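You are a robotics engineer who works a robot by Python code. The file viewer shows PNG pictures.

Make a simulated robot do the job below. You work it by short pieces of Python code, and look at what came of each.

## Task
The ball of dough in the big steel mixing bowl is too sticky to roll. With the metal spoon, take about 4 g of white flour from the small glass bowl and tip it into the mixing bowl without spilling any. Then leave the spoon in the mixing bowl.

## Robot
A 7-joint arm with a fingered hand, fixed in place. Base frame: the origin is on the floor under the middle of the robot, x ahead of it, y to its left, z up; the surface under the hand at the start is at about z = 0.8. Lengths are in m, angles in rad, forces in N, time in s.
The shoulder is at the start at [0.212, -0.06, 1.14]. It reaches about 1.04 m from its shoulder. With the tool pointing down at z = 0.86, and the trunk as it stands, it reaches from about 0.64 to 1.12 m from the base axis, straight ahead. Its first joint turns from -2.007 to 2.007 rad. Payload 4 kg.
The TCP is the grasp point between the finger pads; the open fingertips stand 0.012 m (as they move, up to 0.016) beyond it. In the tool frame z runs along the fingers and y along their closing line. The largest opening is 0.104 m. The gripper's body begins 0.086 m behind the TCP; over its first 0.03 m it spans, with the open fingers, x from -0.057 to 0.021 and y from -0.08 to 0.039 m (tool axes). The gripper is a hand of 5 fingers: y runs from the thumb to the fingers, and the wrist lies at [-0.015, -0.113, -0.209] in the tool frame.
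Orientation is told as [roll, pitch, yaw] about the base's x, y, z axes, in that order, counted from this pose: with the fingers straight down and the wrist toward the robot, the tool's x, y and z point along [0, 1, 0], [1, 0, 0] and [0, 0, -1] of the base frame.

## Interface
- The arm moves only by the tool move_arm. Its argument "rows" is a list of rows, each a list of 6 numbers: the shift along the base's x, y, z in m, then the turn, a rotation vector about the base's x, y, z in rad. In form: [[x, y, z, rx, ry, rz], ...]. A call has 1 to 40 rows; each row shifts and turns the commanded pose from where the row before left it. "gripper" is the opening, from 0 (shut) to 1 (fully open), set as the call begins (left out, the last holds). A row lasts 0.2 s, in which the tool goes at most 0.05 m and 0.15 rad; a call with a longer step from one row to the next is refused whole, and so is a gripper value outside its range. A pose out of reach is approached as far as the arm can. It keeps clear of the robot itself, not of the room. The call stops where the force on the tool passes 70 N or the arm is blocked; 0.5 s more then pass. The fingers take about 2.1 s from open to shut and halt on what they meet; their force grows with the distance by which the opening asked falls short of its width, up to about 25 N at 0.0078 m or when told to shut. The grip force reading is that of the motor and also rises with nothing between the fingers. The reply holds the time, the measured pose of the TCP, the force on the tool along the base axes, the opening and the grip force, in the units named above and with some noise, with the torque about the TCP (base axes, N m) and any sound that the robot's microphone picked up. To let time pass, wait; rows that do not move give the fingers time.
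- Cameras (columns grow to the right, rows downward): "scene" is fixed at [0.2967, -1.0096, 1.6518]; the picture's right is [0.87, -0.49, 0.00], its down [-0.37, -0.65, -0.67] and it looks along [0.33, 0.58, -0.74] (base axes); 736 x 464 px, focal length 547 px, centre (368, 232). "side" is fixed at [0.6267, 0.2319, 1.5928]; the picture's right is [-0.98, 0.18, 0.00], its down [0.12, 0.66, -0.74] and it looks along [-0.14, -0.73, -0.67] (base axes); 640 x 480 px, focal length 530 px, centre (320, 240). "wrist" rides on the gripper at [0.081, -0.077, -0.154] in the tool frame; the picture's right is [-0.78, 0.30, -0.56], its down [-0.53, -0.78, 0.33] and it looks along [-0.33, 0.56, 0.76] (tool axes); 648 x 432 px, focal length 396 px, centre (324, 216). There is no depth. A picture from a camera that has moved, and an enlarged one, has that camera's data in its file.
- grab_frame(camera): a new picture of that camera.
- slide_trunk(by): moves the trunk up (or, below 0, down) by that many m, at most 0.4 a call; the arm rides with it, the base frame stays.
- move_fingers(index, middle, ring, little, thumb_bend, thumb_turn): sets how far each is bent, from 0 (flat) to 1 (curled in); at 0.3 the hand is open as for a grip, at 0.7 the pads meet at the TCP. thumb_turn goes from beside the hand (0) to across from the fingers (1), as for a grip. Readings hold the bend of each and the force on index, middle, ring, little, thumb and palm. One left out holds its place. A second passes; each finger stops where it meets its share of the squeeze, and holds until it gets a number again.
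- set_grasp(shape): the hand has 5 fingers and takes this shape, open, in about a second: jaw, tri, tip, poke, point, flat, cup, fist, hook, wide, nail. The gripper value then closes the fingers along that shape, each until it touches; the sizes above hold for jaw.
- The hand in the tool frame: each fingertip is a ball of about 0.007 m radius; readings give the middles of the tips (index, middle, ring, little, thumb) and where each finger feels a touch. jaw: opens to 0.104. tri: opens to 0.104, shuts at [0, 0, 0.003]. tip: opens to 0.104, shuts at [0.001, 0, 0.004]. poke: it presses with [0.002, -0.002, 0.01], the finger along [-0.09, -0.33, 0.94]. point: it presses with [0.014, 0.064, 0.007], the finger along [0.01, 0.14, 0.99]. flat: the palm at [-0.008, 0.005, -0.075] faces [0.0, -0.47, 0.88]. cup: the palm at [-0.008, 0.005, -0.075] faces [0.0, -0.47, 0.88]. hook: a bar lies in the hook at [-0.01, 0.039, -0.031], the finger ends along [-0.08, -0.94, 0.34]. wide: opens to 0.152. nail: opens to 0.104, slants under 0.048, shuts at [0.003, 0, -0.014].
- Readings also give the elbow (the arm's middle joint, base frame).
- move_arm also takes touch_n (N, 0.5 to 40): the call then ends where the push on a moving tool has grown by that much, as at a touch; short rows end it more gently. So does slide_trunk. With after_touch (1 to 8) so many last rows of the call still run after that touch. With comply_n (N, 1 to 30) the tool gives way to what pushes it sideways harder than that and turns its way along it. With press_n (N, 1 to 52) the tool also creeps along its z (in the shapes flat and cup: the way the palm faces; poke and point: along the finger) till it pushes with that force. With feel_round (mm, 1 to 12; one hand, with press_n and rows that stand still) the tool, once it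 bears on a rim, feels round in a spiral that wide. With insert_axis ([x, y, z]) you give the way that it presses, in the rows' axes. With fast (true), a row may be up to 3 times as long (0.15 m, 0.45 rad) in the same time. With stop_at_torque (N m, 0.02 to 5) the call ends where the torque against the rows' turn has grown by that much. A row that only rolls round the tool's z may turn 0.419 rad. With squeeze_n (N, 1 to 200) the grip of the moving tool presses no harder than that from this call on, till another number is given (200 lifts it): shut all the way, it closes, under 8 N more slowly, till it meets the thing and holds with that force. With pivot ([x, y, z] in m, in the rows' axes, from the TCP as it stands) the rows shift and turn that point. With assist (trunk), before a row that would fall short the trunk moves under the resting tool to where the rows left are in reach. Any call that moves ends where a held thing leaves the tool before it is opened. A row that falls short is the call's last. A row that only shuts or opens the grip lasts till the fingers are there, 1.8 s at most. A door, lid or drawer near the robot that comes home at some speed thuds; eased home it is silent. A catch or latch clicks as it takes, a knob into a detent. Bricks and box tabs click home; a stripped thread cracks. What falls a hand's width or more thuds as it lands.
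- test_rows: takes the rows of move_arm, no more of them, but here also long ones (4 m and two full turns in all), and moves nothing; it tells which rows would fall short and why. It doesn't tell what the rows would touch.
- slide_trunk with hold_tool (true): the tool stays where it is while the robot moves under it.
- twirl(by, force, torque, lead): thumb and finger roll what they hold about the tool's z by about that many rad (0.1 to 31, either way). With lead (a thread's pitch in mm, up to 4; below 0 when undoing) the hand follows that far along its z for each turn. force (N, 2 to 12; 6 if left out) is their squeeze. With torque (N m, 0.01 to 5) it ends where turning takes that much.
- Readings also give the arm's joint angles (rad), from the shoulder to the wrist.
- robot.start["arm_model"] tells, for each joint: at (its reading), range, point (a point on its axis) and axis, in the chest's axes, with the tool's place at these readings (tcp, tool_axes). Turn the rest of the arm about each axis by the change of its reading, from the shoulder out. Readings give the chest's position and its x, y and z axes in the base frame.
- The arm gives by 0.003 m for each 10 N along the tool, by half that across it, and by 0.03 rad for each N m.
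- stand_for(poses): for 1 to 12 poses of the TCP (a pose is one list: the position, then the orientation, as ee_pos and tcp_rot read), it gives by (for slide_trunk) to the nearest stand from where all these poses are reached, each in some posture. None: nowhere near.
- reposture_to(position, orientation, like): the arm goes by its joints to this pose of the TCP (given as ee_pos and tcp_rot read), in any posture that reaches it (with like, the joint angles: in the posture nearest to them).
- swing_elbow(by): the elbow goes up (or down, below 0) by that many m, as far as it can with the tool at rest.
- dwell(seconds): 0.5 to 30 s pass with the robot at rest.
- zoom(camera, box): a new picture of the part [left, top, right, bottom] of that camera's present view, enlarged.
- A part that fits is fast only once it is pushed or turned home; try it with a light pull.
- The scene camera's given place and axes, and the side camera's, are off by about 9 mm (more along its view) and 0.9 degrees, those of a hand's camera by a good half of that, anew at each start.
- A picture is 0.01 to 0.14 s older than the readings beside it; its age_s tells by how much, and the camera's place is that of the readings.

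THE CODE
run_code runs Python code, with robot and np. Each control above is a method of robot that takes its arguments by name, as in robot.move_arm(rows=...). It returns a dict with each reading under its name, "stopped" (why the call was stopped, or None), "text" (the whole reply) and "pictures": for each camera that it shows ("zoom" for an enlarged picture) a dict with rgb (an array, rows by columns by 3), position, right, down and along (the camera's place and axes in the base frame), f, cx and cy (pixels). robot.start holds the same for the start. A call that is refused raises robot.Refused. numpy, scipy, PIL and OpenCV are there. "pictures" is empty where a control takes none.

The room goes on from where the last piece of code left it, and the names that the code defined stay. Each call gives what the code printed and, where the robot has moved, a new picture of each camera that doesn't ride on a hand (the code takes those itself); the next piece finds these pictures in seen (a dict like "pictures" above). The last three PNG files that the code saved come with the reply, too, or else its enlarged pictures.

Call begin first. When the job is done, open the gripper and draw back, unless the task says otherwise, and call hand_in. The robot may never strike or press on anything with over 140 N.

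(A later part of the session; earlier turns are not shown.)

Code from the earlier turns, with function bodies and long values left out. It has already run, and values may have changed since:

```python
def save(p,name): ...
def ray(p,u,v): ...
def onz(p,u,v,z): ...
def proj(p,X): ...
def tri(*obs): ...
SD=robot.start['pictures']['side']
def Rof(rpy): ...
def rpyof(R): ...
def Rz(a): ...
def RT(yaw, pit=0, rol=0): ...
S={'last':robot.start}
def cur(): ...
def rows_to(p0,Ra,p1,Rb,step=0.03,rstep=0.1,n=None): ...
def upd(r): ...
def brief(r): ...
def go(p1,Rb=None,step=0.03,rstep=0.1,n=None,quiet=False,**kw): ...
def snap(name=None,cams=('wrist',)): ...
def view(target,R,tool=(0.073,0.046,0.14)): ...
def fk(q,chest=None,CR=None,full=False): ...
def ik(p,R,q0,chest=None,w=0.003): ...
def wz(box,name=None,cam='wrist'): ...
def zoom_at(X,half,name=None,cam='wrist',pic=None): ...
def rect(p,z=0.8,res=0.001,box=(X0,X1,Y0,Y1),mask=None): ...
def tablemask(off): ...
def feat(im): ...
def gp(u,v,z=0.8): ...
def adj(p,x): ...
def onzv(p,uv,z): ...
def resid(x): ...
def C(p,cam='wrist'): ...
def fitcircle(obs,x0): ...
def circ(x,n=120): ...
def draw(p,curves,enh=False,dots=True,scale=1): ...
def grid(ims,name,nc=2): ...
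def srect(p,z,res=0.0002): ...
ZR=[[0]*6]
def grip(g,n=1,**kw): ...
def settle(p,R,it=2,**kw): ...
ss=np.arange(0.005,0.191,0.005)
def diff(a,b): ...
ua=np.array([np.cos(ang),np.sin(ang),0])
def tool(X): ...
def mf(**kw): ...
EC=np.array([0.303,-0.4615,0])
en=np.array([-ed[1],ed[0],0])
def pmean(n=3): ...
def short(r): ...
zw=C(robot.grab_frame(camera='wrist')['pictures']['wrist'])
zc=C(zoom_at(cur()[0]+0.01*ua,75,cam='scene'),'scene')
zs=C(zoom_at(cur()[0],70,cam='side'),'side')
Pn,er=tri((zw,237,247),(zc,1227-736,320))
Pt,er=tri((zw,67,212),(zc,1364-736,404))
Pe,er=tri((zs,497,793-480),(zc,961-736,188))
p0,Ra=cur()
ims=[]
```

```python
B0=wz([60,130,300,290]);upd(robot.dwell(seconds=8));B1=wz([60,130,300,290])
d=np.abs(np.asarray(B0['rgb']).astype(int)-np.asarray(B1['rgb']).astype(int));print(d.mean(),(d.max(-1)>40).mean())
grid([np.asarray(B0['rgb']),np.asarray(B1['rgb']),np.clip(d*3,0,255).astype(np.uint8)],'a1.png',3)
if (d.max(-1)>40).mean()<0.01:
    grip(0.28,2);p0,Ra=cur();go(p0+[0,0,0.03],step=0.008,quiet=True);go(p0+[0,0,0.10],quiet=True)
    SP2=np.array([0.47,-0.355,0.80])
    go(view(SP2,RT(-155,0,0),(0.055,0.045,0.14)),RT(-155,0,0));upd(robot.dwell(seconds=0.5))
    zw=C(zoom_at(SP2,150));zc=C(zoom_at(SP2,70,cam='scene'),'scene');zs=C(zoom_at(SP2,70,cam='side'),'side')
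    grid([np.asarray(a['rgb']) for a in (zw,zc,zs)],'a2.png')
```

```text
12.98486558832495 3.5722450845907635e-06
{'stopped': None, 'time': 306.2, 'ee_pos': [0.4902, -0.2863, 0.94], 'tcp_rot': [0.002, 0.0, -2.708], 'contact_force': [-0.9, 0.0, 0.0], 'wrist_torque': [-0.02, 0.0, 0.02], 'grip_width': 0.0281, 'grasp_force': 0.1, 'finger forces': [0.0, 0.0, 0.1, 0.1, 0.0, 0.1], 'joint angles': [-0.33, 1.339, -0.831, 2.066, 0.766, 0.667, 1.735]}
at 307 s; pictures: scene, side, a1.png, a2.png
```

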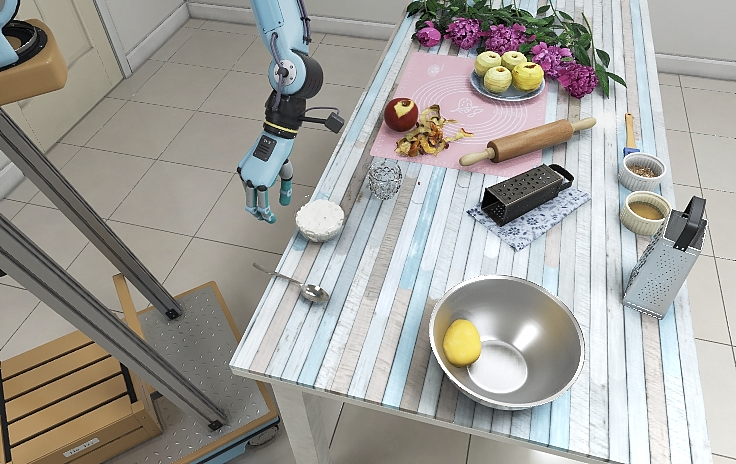

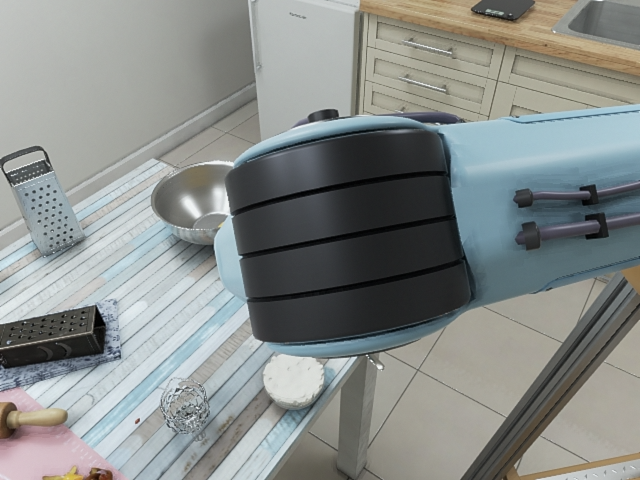

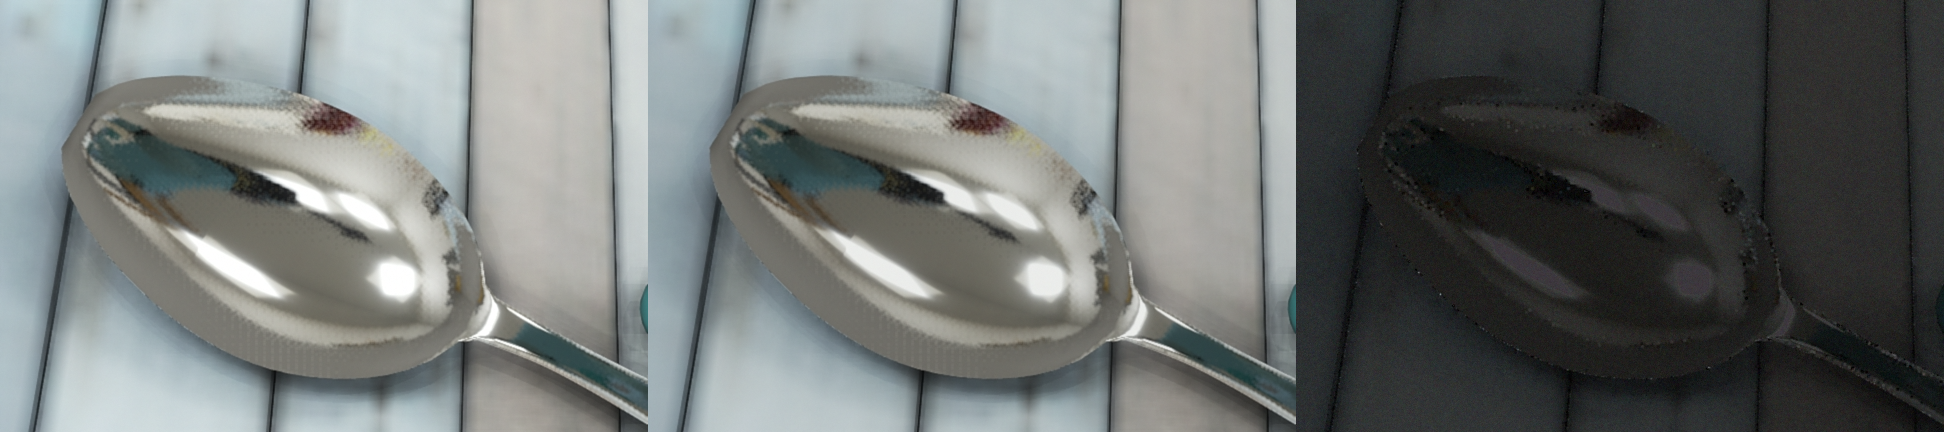

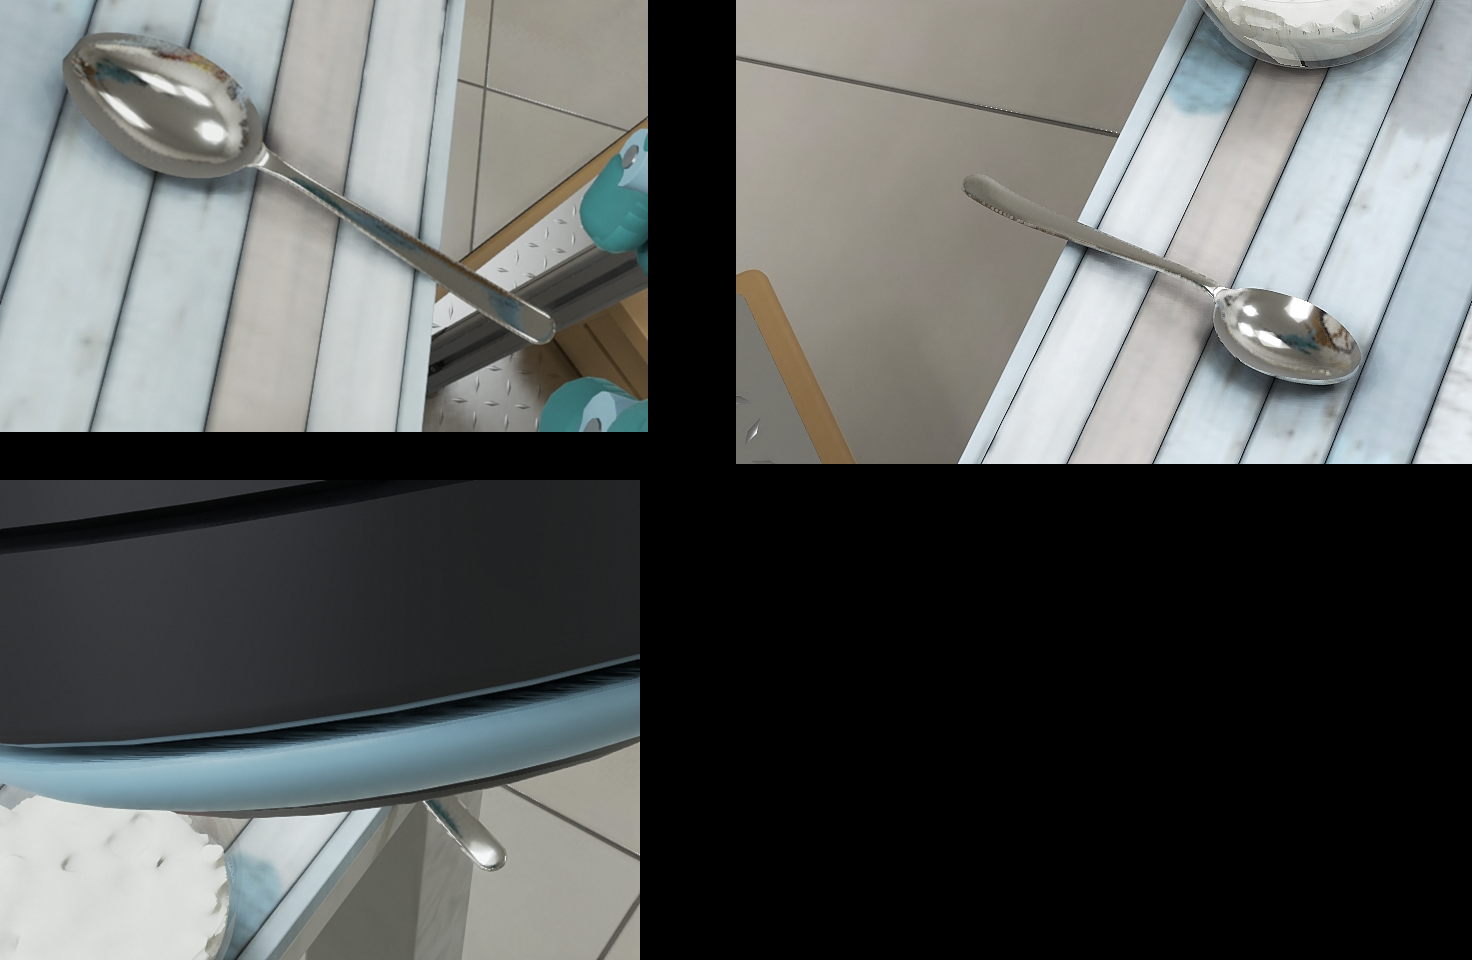

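```python
Pn,er=tri((zw,260,158),(zc,1217-736,293));print('neck',Pn,er,-(Pn-EC)@en)
Pt,er=tri((zw,69,54),(zc,1360-736,370));print('tip',Pt,er,-(Pt-EC)@en)
Pe,er=tri((zw,553,336),(zs,500,867-480),(zc,964-736,181));print('end',Pe,er,-(Pe-EC)@en)
ang=np.arctan2(*(Pt-Pe)[[1,0]]);print(np.degrees(ang));ua=np.array([np.cos(ang),np.sin(ang),0]);ta=np.array([-np.sin(ang),np.cos(ang),0]);H0=np.r_[Pe[:2],0]-0.0035*ua
VS=[zc,zs,zw]
for p in VS:
    o=p['position']-(H0+0.04*ua+[0,0,0.80]);print(o@ua/o[2],o@ta/o[2])
grid([srect(p,0.80) for p in VS],'a1.png',1)
def RH(head,pit=0,rol=90): return RT(head-90,pit,rol)
def chest_at(dz): 
    return np.array([0.177 if dz>-0.05 else (0.2 if dz>-0.15 else 0.2125),0,1.346+dz])
def ikbest(p,R,ch,seeds):
    out=[]
    for qi in seeds:
        q,e=ik(np.array(p),R,np.array(qi),ch)
        if e<0.003 and not any(np.abs(q-o).max()<0.4 for o in out): out.append(q)
    return out
seeds=[[0.9,1.4,0,1.8,0,0.8,0],[0.3,1.4,-0.6,1.8,0.5,0.8,0.5],[0.9,1.4,0,1.8,1.5,-0.8,-1.0],[1.2,1.2,0.3,1.8,-0.5,0.8,1.0]]
G0=np.array([0.583,-0.255,0.85]);M0=np.array([0.70,-0.694,0.92])
for dz in (0,-0.1,-0.2):
    ch=chest_at(dz);print('dz',dz)
    print(' grasp',[q.round(2) for q in ikbest(H0+0.03*ua+[0,0,0.8],RH(-66,-10,78),ch,seeds)])
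    for hd in (-66,-30,0):
        for pit in (-15,35):
            R=RH(hd,pit);print(' scoop',hd,pit,[q.round(2) for q in ikbest(G0-0.12*R[:,0],R,ch,seeds[:2])])
    for hd in (-90,-66):
        for rol in (90,-20):
            R=RH(hd,0,rol);print(' pour',hd,rol,[q.round(2) for q in ikbest(M0-0.12*R[:,0],R,ch,seeds[:2])])
```

```text
neck [ 0.4821 -0.3793  0.8144] [0.0004, 0.0004] 0.06825723935391224
tip [ 0.5107 -0.4351  0.8136] [0.001, 0.001] 0.12796419606922357
end [ 0.4246 -0.2661  0.7959] [0.0004, 0.0008, 0.0006] -0.05250147581210205
-63.002638011610216
0.6567621932829405 -0.5273351301189763
-0.4938503673590349 0.5197883093803723
0.3161382917525892 0.4137028017507719
dz 0
 grasp [array([ 1.13,  1.6 , -0.11,  2.05,  2.13,  1.04, -0.82]), array([ 1.37,  1.59,  0.06,  2.05, -1.04, -0.81,  2.15])]
 scoop -66 -15 [array([ 1.29,  1.81,  0.29,  2.1 , -0.86, -0.97,  1.8 ]), array([ 1.05,  1.76,  0.17,  2.1 ,  2.31,  1.17, -1.14])]
 scoop -66 35 [array([1.05, 1.41, 0.14, 2.16, 1.6 , 0.86, 0.23])]
 scoop -30 -15 [array([ 1.11,  1.6 ,  0.04,  1.87,  1.43,  0.82, -0.72])]
 scoop -30 35 [array([0.96, 1.36, 0.03, 1.84, 0.74, 0.99, 0.7 ])]
 scoop 0 -15 [array([ 1.07,  1.59,  0.05,  1.52,  0.65,  0.94, -0.25])]
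 scoop 0 35 [array([0.86, 1.4 , 0.02, 1.53, 0.27, 1.25, 0.81])]
 pour -90 90 [array([1.18, 1.43, 0.25, 1.38, 1.69, 0.59, 0.36])]
 pour -90 -20 []
 pour -66 90 [array([1.18, 1.51, 0.09, 1.07, 1.11, 0.98, 0.69])]
 pour -66 -20 []
dz -0.1
 grasp [array([ 1.11,  1.39, -0.2 ,  2.3 ,  2.06,  1.11, -0.82]), array([ 1.36,  1.36, -0.  ,  2.3 , -1.08, -0.86,  2.17])]
 scoop -66 -15 [array([ 1.08,  1.57,  0.15,  2.39,  2.33,  1.24, -1.2 ])]
 scoop -66 35 [array([1.03, 1.15, 0.08, 2.39, 1.59, 0.94, 0.26])]
 scoop -30 -15 [array([ 1.09,  1.37, -0.03,  2.13,  1.46,  0.89, -0.77])]
 scoop -30 35 [array([ 0.97,  1.11, -0.01,  2.05,  0.73,  1.04,  0.69])]
 scoop 0 -15 [array([ 1.07,  1.35,  0.  ,  1.79,  0.7 ,  0.95, -0.32])]
 scoop 0 35 [array([ 0.87,  1.16, -0.01,  1.75,  0.27,  1.27,  0.78])]
 pour -90 90 [array([1.14, 1.19, 0.13, 1.6 , 1.74, 0.69, 0.42])]
 pour -90 -20 []
 pour -66 90 [array([1.18, 1.27, 0.02, 1.32, 1.16, 1.03, 0.66])]
 pour -66 -20 [array([ 0.31,  1.6 , -1.  ,  0.79,  0.17,  1.45,  1.99])]
dz -0.2
 grasp [array([ 1.08,  1.14, -0.3 ,  2.49,  1.95,  1.12, -0.74]), array([ 1.35,  1.09, -0.06,  2.49, -1.18, -0.87,  2.28])]
 scoop -66 -15 []
 scoop -66 35 [array([1.  , 0.86, 0.03, 2.54, 1.49, 0.99, 0.42])]
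 scoop -30 -15 [array([ 1.07,  1.12, -0.09,  2.33,  1.4 ,  0.94, -0.72])]
 scoop -30 35 [array([ 0.97,  0.86, -0.03,  2.19,  0.68,  1.14,  0.76])]
 scoop 0 -15 [array([ 1.06,  1.11, -0.04,  1.98,  0.69,  1.01, -0.32])]
 scoop 0 35 [array([ 0.89,  0.94, -0.01,  1.89,  0.24,  1.36,  0.8 ])]
 pour -90 90 [array([1.09, 0.97, 0.04, 1.72, 1.68, 0.75, 0.57])]
 pour -90 -20 []
 pour -66 90 [array([ 1.17,  1.07, -0.02,  1.45,  1.15,  1.09,  0.72])]
 pour -66 -20 [array([ 0.23,  1.43, -1.06,  0.98,  0.14,  1.43,  1.88])]
at 307 s; pictures: a1.png
```

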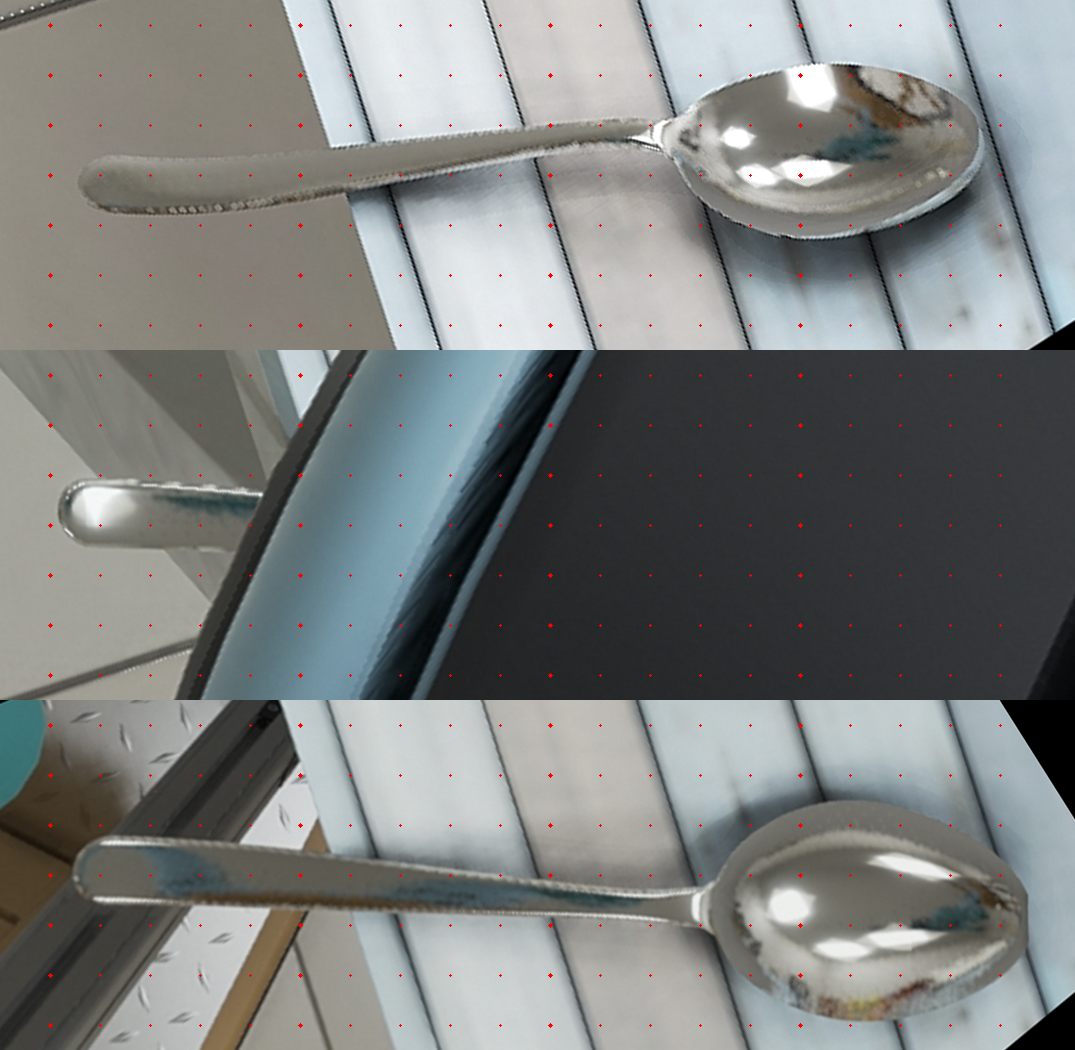

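```python
p0,Ra=cur();go([0.45,-0.33,1.03],quiet=True)
RG=RH(-63,-6,79)
PH=H0+0.033*ua-0.0002*ta+np.array([0,0,0.7970])   # handle mid-thickness at the pinch
PG=PH-RG@np.array([0,-0.0005,0.0034])
pre=np.array([0.42,-0.33,1.0])
q,e=ik(pre,RG,np.array([1.13,1.6,-0.11,2.05,2.13,1.04,-0.82]));print(q,e)
try:
    r=upd(robot.reposture_to(position=list(map(float,pre)),orientation=list(map(float,rpyof(RG))),like=list(map(float,q))));print(r['text'])
    pa=PG-0.03*RG[:,2]-0.03*RG[:,0]
    print(robot.test_rows(rows=rows_to(*cur(),pa,RG)+rows_to(pa,RG,PG,RG))['text'])
except robot.Refused as ex: print(ex)
```

```text
[ 1.0643  1.0775 -0.3036  2.348   1.7373  1.0284 -0.4643] 1.035298917804038e-05
time: 312.6
ee_pos: [0.4198, -0.3286, 1.0001]
tcp_rot: [0.492, 1.353, -2.184]
contact_force: [0.7, -0.6, 0.5]
wrist_torque: [0.02, -0.01, 0.03]
grip_width: 0.0281
grasp_force: 0.0
shape: tri
bend: [0.59, 0.59, 0.95, 0.96, 0.59, 1.0]
finger forces: [0.0, 0.0, 0.0, 0.1, 0.0, 0.0]
fingertips: [[0.0094, 0.0212, 0.0035], [-0.0089, 0.0219, 0.0038], [-0.0252, -0.0071, -0.0555], [-0.0364, -0.0083, -0.0618], [0.0001, -0.0221, 0.0036]]
joint angles: [1.068, 1.08, -0.295, 2.349, 1.744, 1.021, -0.473]
elbow: [0.3554, -0.4091, 1.5083]
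trunk travel left (down, up): [-0.88, 0.03]
chest position: [0.1766, -0.0016, 1.3456]
chest axes: [[1.0, 0.0, -0.0005], [0.0, 1.0, 0.0011], [0.0005, -0.0011, 1.0]]
every row is in reach
fingertips at the last pose, as now bent (base frame): [[0.44, -0.306, 0.777], [0.432, -0.29, 0.775], [0.375, -0.296, 0.812], [0.364, -0.288, 0.813], [0.44, -0.29, 0.818]]
at 313 s; pictures: scene, side
```

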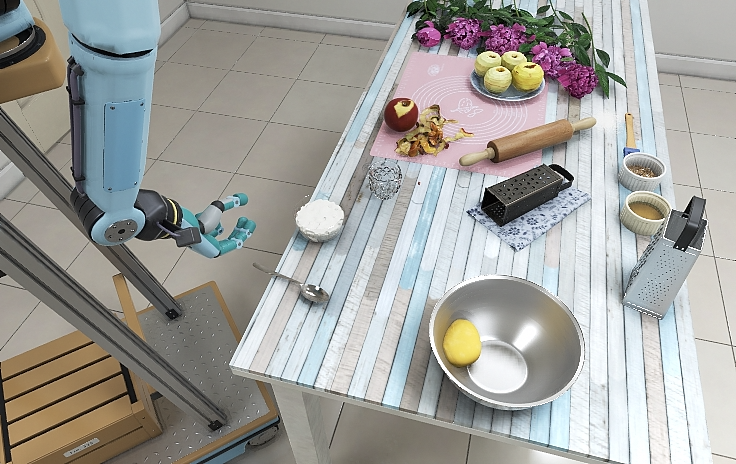

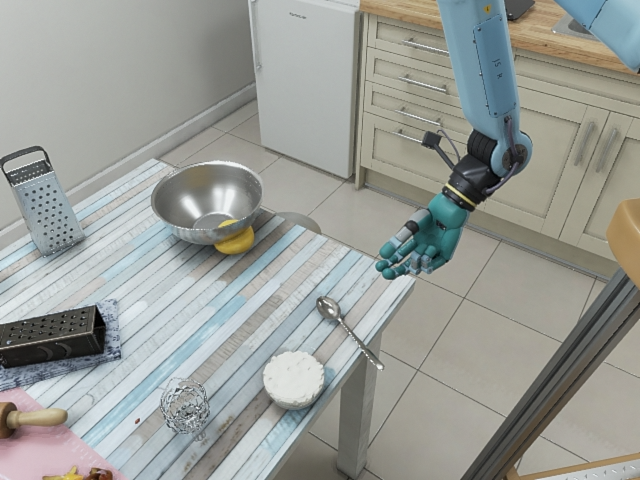

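```python
pa=PG-0.035*RG[:,2]-0.012*RG[:,0]
go(pa+[0,0,0.07],RG,quiet=True);go(pa,RG,step=0.012,touch_n=4);settle(pa,RG,it=1)
cl=H0+np.outer(ss,ua)+np.outer(np.interp(ss,[0.0035,0.02,0.04,0.06,0.08,0.12,0.128,0.16,0.19],[0.7959,0.796,0.798,0.8028,0.8068,0.8145,0.8144,0.8125,0.8136]),[0,0,1])
def three(X,hw=140,hs=62,curves=()):
    global zw,zc,zs
    zw=C(zoom_at(X,hw));zc=C(zoom_at(X,hs,cam='scene'),'scene');zs=C(zoom_at(X,hs,cam='side'),'side')
    return [draw(a,curves) for a in (zw,zc,zs)]
tips=cur()[0]+np.array(S['last']['fingertips'])@cur()[1].T
grid(three(PH,curves=[cl,tips]),'a1.png')
```

```text
{'stopped': None, 'time': 317.7, 'ee_pos': [0.401, -0.2978, 0.8027], 'tcp_rot': [0.499, 1.347, -2.184], 'contact_force': [0.3, -0.2, -0.2], 'wrist_torque': [-0.03, 0.01, 0.02], 'grip_width': 0.0281, 'grasp_force': 0.1, 'finger forces': [0.0, 0.0, 0.1, 0.0, 0.0, 0.0], 'joint angles': [1.141, 1.59, -0.201, 2.032, 1.955, 1.047, -0.7]}
settled [-0.0011  0.0008  0.0007] [-0.0019  0.0053 -0.0028]
at 320 s; pictures: scene, side, a1.png
```

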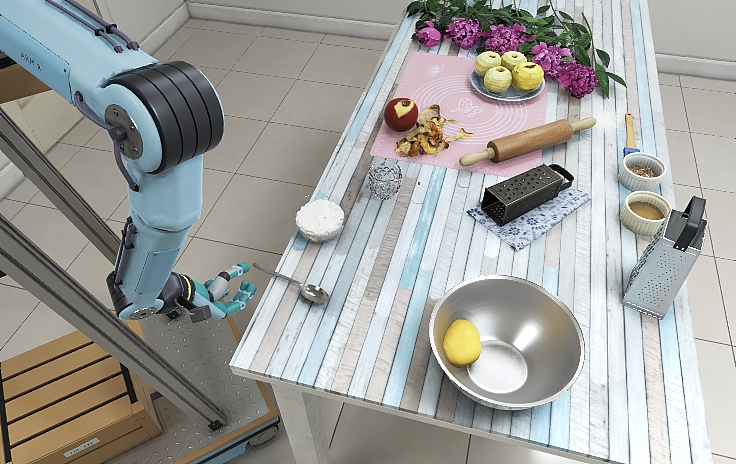

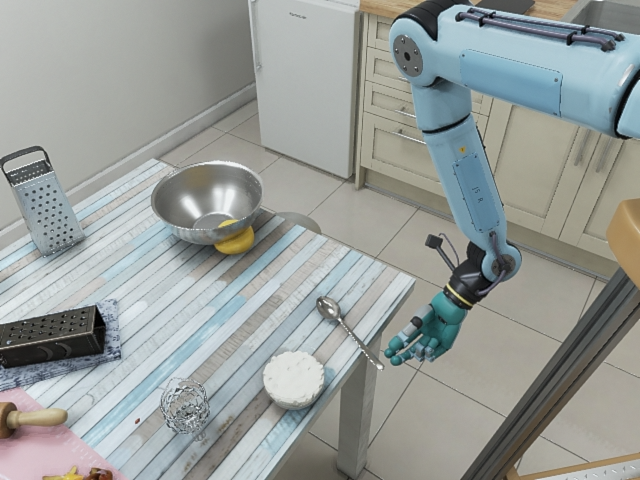

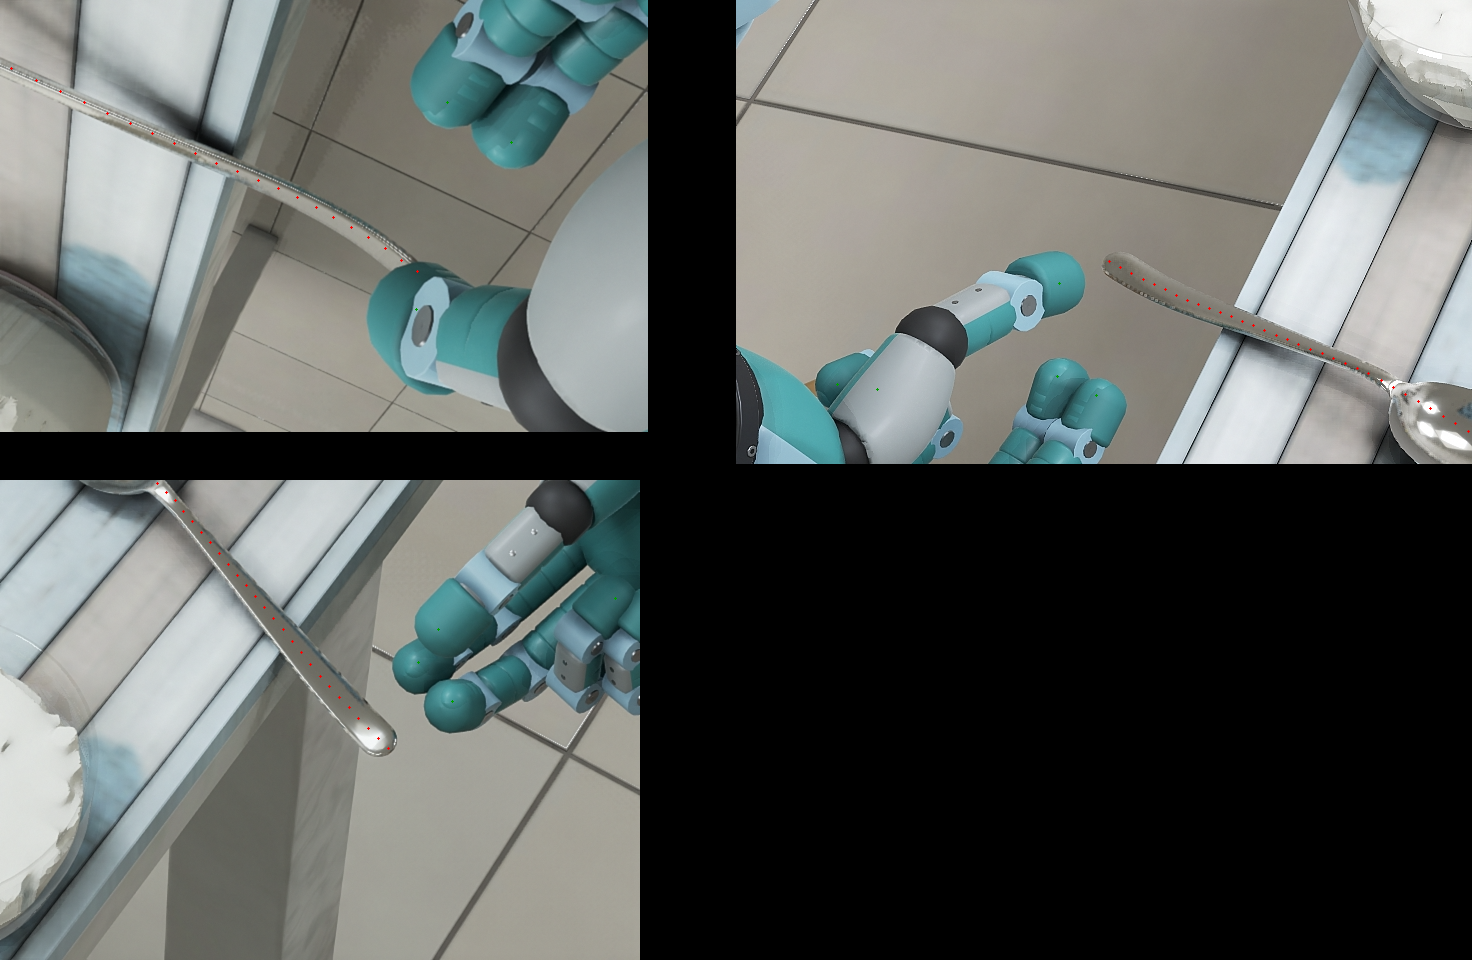

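```python
RG=RH(-63,-7.5,79)
PH=H0+0.034*ua-0.0002*ta+np.array([0,0,0.7972])
PG=PH-RG@np.array([0,-0.0003,0.0032])
go(PG,RG,step=0.004,touch_n=3);settle(PG,RG,it=2)
r=grip(0.11,3);print(short(r),r['fingertips'])
pm=pmean(3);print('handle in tool',cur()[1].T@(PH-pm))
tips=pm+np.array(S['last']['fingertips'])@cur()[1].T
grid(three(PH,hw=100,curves=[cl,tips]),'a1.png')
```

```text
{'stopped': None, 'time': 322.0, 'ee_pos': [0.4332, -0.2951, 0.796], 'tcp_rot': [0.592, 1.341, -2.089], 'contact_force': [-0.3, 0.0, -0.2], 'wrist_torque': [0.0, -0.01, 0.02], 'grip_width': 0.0281, 'grasp_force': 0.0, 'finger forces': [0.1, 0.0, 0.0, 0.0, 0.1, 0.0], 'joint angles': [1.101, 1.593, -0.152, 2.007, 2.009, 1.021, -0.705]}
settled [ 0.0002 -0.0013 -0.0007] [-0.0007  0.003  -0.0022]
{'stopped': None, 'time': 326.9, 'ee_pos': [0.4356, -0.2963, 0.7968], 'grip_width': 0.0095, 'grasp_force': 0.1, 'finger forces': [0.0, 0.1, 0.0, 0.0, 0.1, 0.1], 'touch': None} [[0.0088, 0.0132, 0.0042], [-0.0087, 0.0123, 0.0048], [-0.0252, -0.0071, -0.0555], [-0.0359, -0.0078, -0.0617], [0.0008, -0.0145, 0.0034]]
handle in tool [-0.0013 -0.0013  0.0035]
at 328 s; pictures: scene, side, a1.png
```

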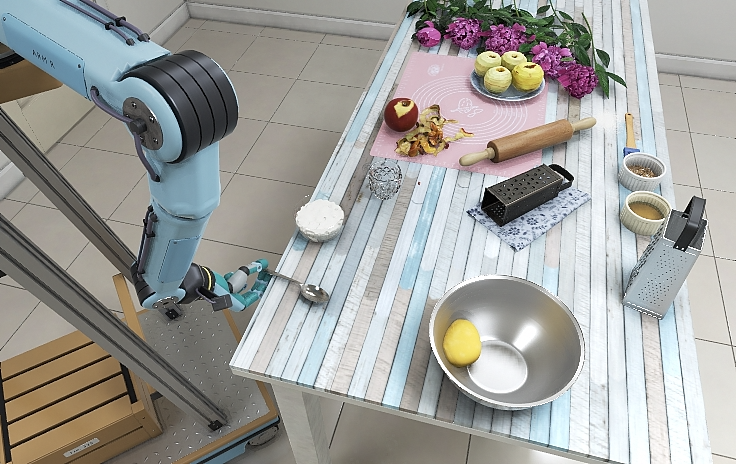

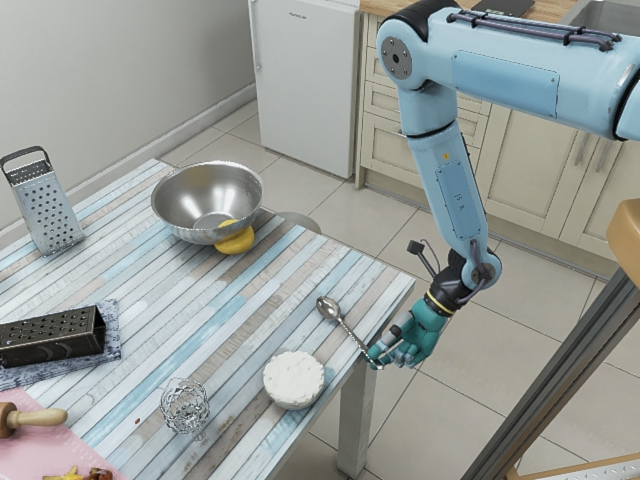

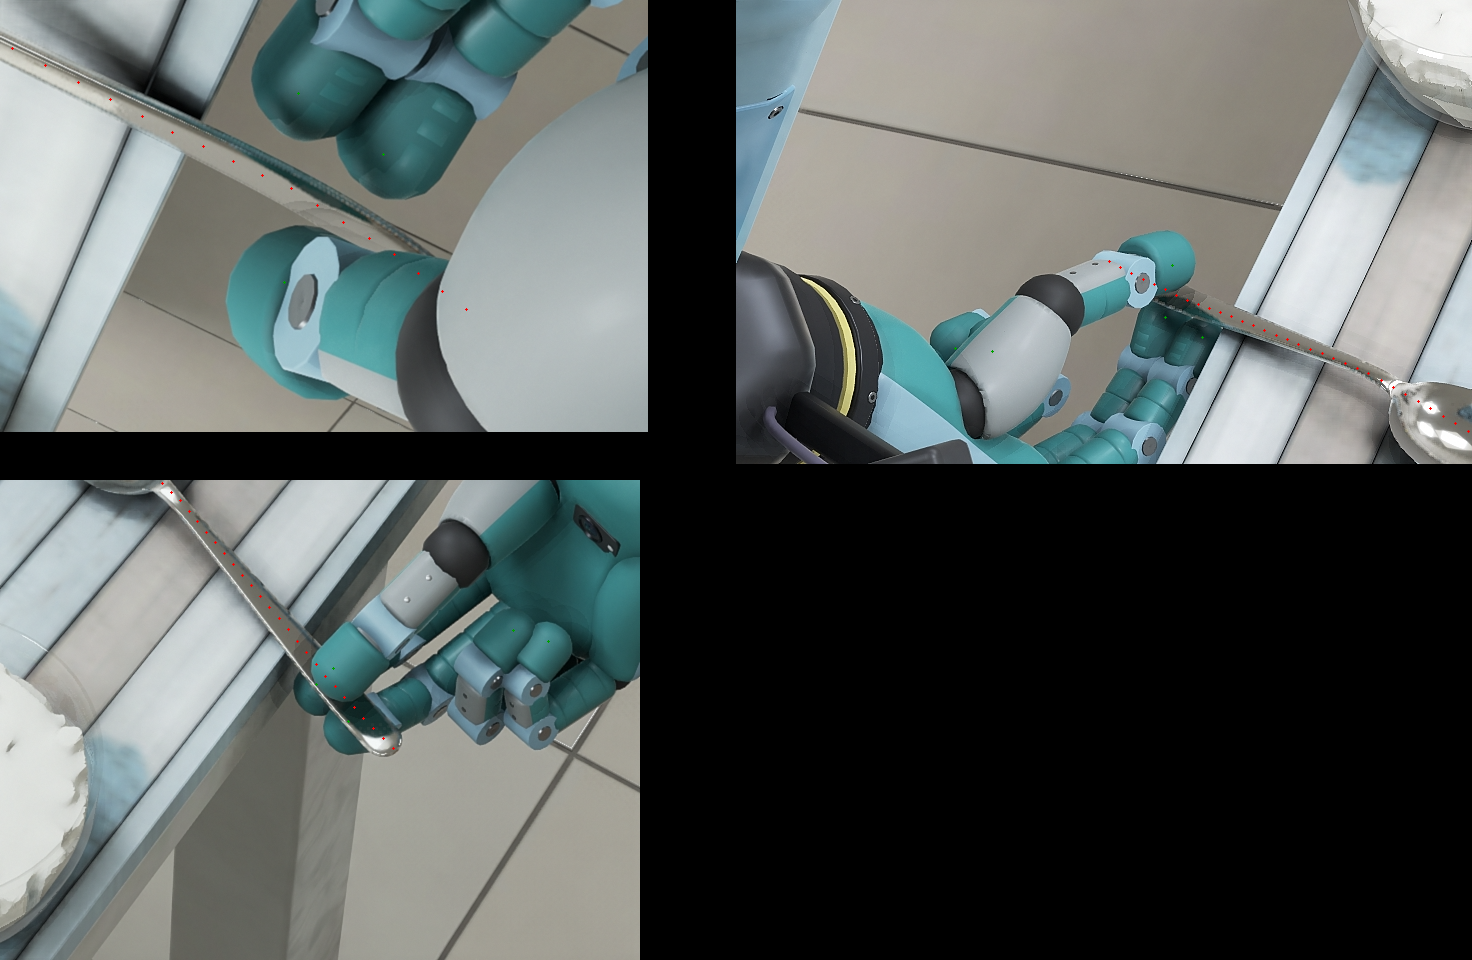

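```python
upd(robot.move_arm(rows=[[0,0,0.0012,0,0,0]]))
r=grip(0.0,6,squeeze_n=6);print(short(r),r['fingertips'],r['mean force'])
WB=[0,60,400,327]
A0=wz(WB)
r=upd(robot.dwell(seconds=3));print(short(r),r['fingertips'],r['mean force'])
A1=wz(WB)
ims=three(PH,hw=100)
grid([np.asarray(A0['rgb']),np.asarray(A1['rgb'])]+ims[1:],'a1.png')
```

```text
{'stopped': None, 'time': 330.7, 'ee_pos': [0.4341, -0.2948, 0.7984], 'grip_width': 0.0, 'grasp_force': 5.7, 'finger forces': [2.5, 3.1, 0.1, 0.0, 5.5, 0.0], 'touch': [[0.0078, -0.0003, 0.004], [-0.0092, 0.0013, 0.0039], None, None, [-0.0001, -0.0016, 0.0031]]} [[0.0095, 0.0057, 0.0045], [-0.0089, 0.0054, 0.0041], [-0.0256, -0.0068, -0.0633], [-0.0366, -0.0062, -0.0682], [0.0007, -0.0074, 0.0032]] [0.07, -0.13, 0.04]
{'stopped': None, 'time': 333.7, 'ee_pos': [0.4341, -0.2948, 0.7984], 'grip_width': 0.0, 'grasp_force': 6.2, 'finger forces': [2.5, 3.2, 0.0, 0.1, 5.5, 0.1], 'touch': [[0.008, 0.0006, 0.0043], [-0.0082, 0.0009, 0.0041], None, None, [-0.0001, -0.0029, 0.0029]]} [[0.0095, 0.0057, 0.0045], [-0.0089, 0.0054, 0.0041], [-0.0252, -0.0045, -0.0642], [-0.0373, -0.0059, -0.0701], [0.0007, -0.0074, 0.0032]] [0.11, 0.06, -0.03]
at 334 s; pictures: scene, side, a1.png
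```

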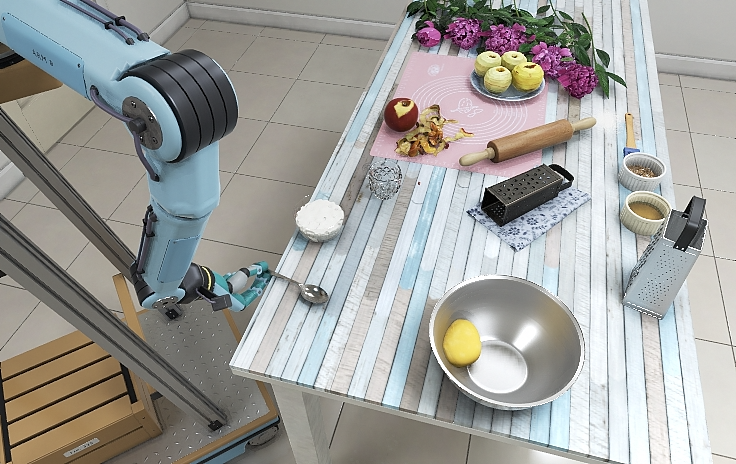

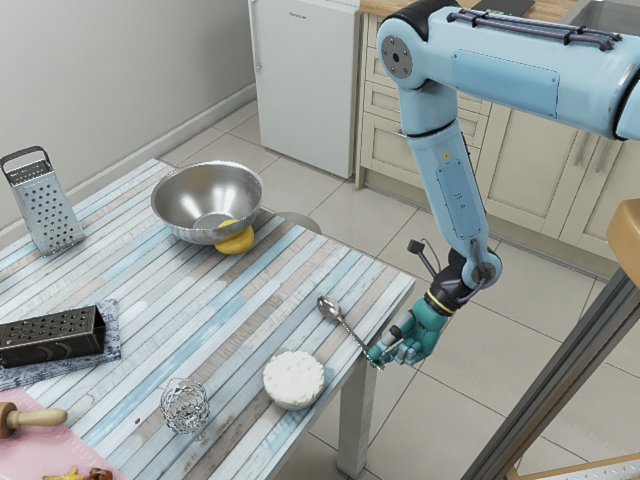

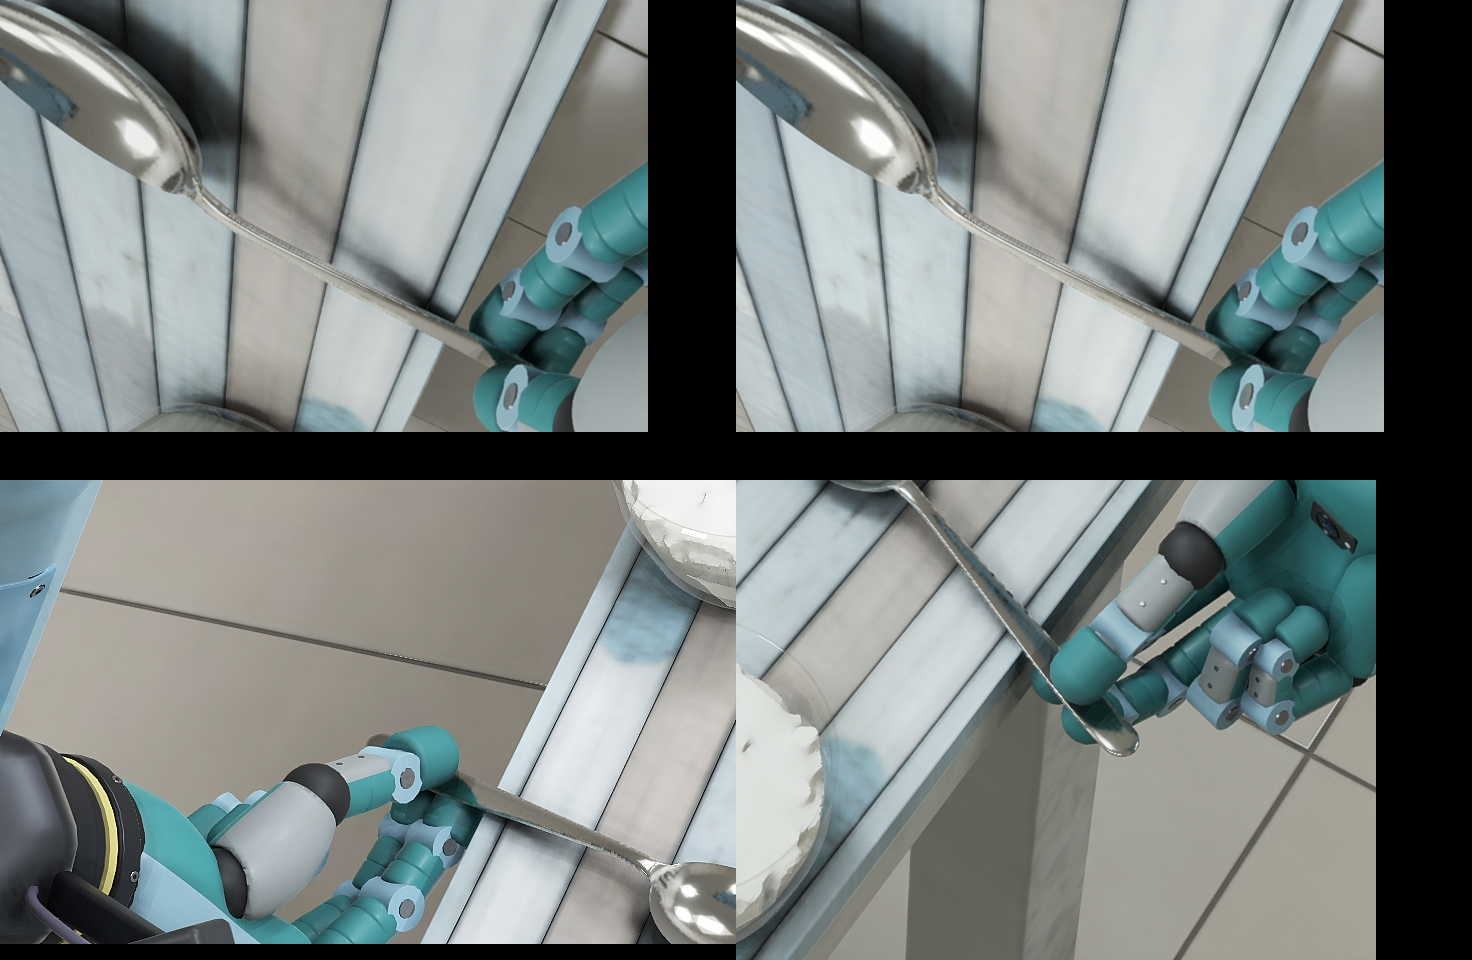

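```python
r=grip(0.0,5,squeeze_n=10);print(short(r),r['fingertips'][:2],r['fingertips'][4])
WB=[0,20,450,320]
A0=wz(WB)
r=upd(robot.move_arm(rows=[[0,0,0.002,0,0,0]]*5+ZR*2));print(short(r),r['fingertips'][:2],r['fingertips'][4])
A1=wz(WB)
r=upd(robot.dwell(seconds=8));print(short(r),r['fingertips'][:2],r['fingertips'][4],r['mean force'])
A2=wz(WB)
d=np.abs(np.asarray(A1['rgb']).astype(int)-np.asarray(A2['rgb']).astype(int))
grid([np.asarray(a['rgb']) for a in (A0,A1,A2)]+[np.clip(d*3,0,255).astype(np.uint8)],'a1.png')
```

```text
{'stopped': None, 'time': 334.8, 'ee_pos': [0.4341, -0.2948, 0.7984], 'grip_width': 0.0, 'grasp_force': 10.6, 'finger forces': [4.0, 4.5, 0.1, 0.0, 8.3, 0.0], 'touch': [[0.0088, 0.001, 0.0037], [-0.0086, 0.0009, 0.0037], None, None, [0.0002, -0.0021, 0.0033]]} [[0.0095, 0.0057, 0.0045], [-0.0089, 0.0054, 0.0041]] [0.0007, -0.0074, 0.0032]
{'stopped': None, 'time': 336.3, 'ee_pos': [0.435, -0.2951, 0.8062], 'grip_width': 0.0, 'grasp_force': 10.6, 'finger forces': [5.3, 4.1, 0.0, 0.0, 9.1, 0.1], 'touch': [[0.0095, 0.0012, 0.0039], [-0.0096, 0.001, 0.003], None, None, [-0.0004, -0.0021, 0.0024]]} [[0.0095, 0.0057, 0.0045], [-0.0089, 0.0054, 0.0041]] [0.0007, -0.0074, 0.0032]
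{'stopped': None, 'time': 344.3, 'ee_pos': [0.4351, -0.2952, 0.8062], 'grip_width': 0.0, 'grasp_force': 9.8, 'finger forces': [5.4, 4.1, 0.0, 0.0, 9.2, 0.1], 'touch': [[0.0097, 0.0016, 0.0039], [-0.0078, 0.0, 0.003], None, None, [-0.0006, -0.0024, 0.0026]]} [[0.0095, 0.0057, 0.0045], [-0.0091, 0.005, 0.0037]] [0.0007, -0.0074, 0.0032] [0.0, -0.02, -0.28]
at 344 s; pictures: scene, side, a1.png
```

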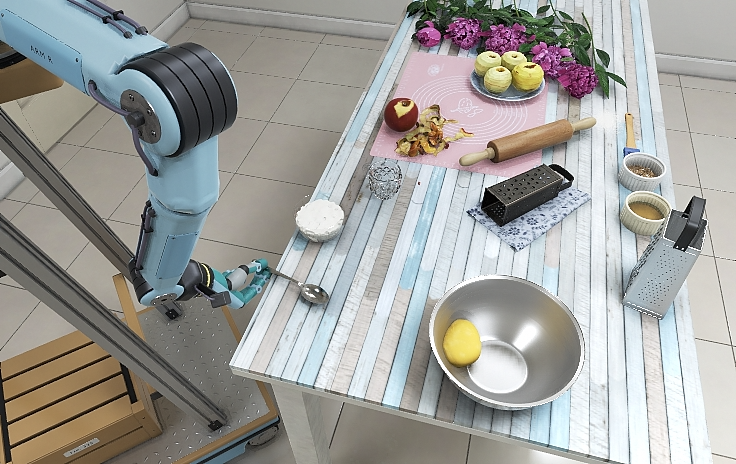

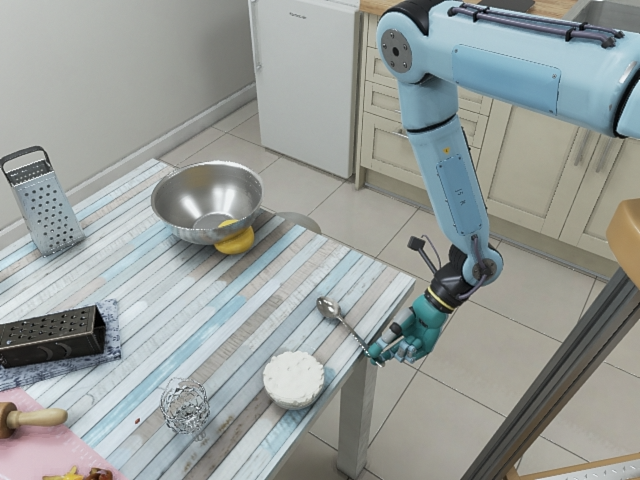

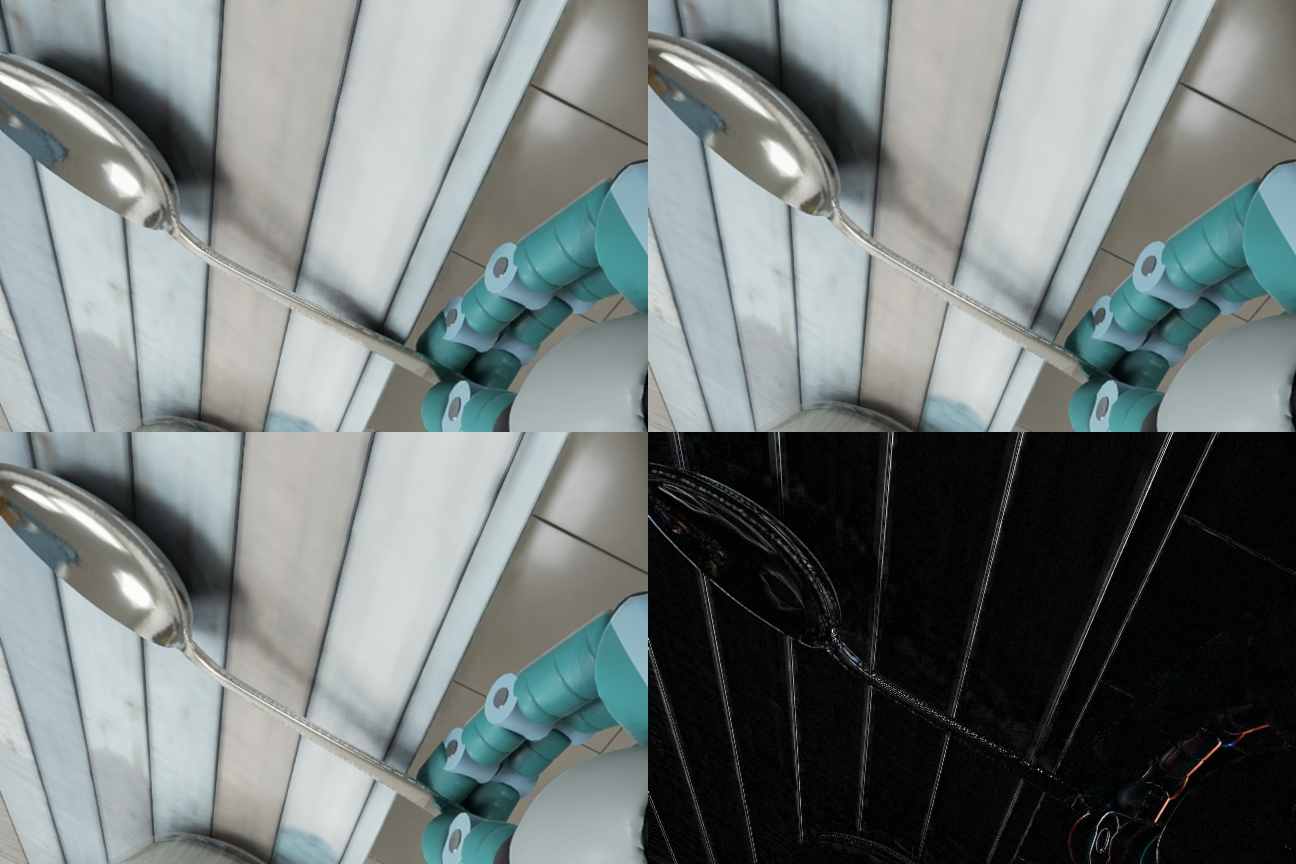

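```python
p0,Ra=cur()
go(p0+[0,0,0.06],RH(-63,-9,84),n=12,quiet=True)
r=go([0.51,-0.39,0.87],RH(-50,-11,90),n=16);print(short(r))
r=upd(robot.dwell(seconds=2));print(short(r),r['fingertips'][:2],r['fingertips'][4],r['mean force'])
p0,Ra=cur();XS=p0+Ra@np.array([0.085,0.01,0.003])
ims=three(XS,hw=200,hs=70);print(zw['position'],zw['f'])
grid(ims,'a1.png')
```

```text
{'stopped': None, 'time': 350.9, 'ee_pos': [0.5103, -0.3921, 0.8716], 'tcp_rot': [1.575, 1.377, -0.871], 'contact_force': [-0.7, -0.5, 0.0], 'wrist_torque': [0.01, 0.01, 0.03], 'grip_width': 0.0, 'grasp_force': 9.8, 'finger forces': [6.3, 3.6, 0.0, 0.0, 9.3, 0.0], 'joint angles': [1.068, 1.463, -0.188, 1.705, 1.518, 1.126, -0.284]}
{'stopped': None, 'time': 350.9, 'ee_pos': [0.5103, -0.3921, 0.8716], 'grip_width': 0.0, 'grasp_force': 9.8, 'finger forces': [6.3, 3.6, 0.0, 0.0, 9.3, 0.0], 'touch': [[0.0096, 0.0016, 0.0036], [-0.0071, 0.0004, 0.0037], None, None, [0.0003, -0.0023, 0.0032]]}
{'stopped': None, 'time': 352.9, 'ee_pos': [0.5103, -0.392, 0.8716], 'grip_width': 0.0, 'grasp_force': 10.3, 'finger forces': [6.2, 3.7, 0.0, 0.1, 9.3, 0.0], 'touch': [[0.0088, 0.0015, 0.0042], [-0.0064, 0.0, 0.0046], None, None, [-0.0002, -0.002, 0.003]]} [[0.0089, 0.0056, 0.0045], [-0.0079, 0.0049, 0.0042]] [0.0007, -0.0074, 0.0032] [0.12, 0.05, -0.47]
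[ 0.4339 -0.5397  0.9637] 640.5
at 353 s; pictures: scene, side, a1.png
```

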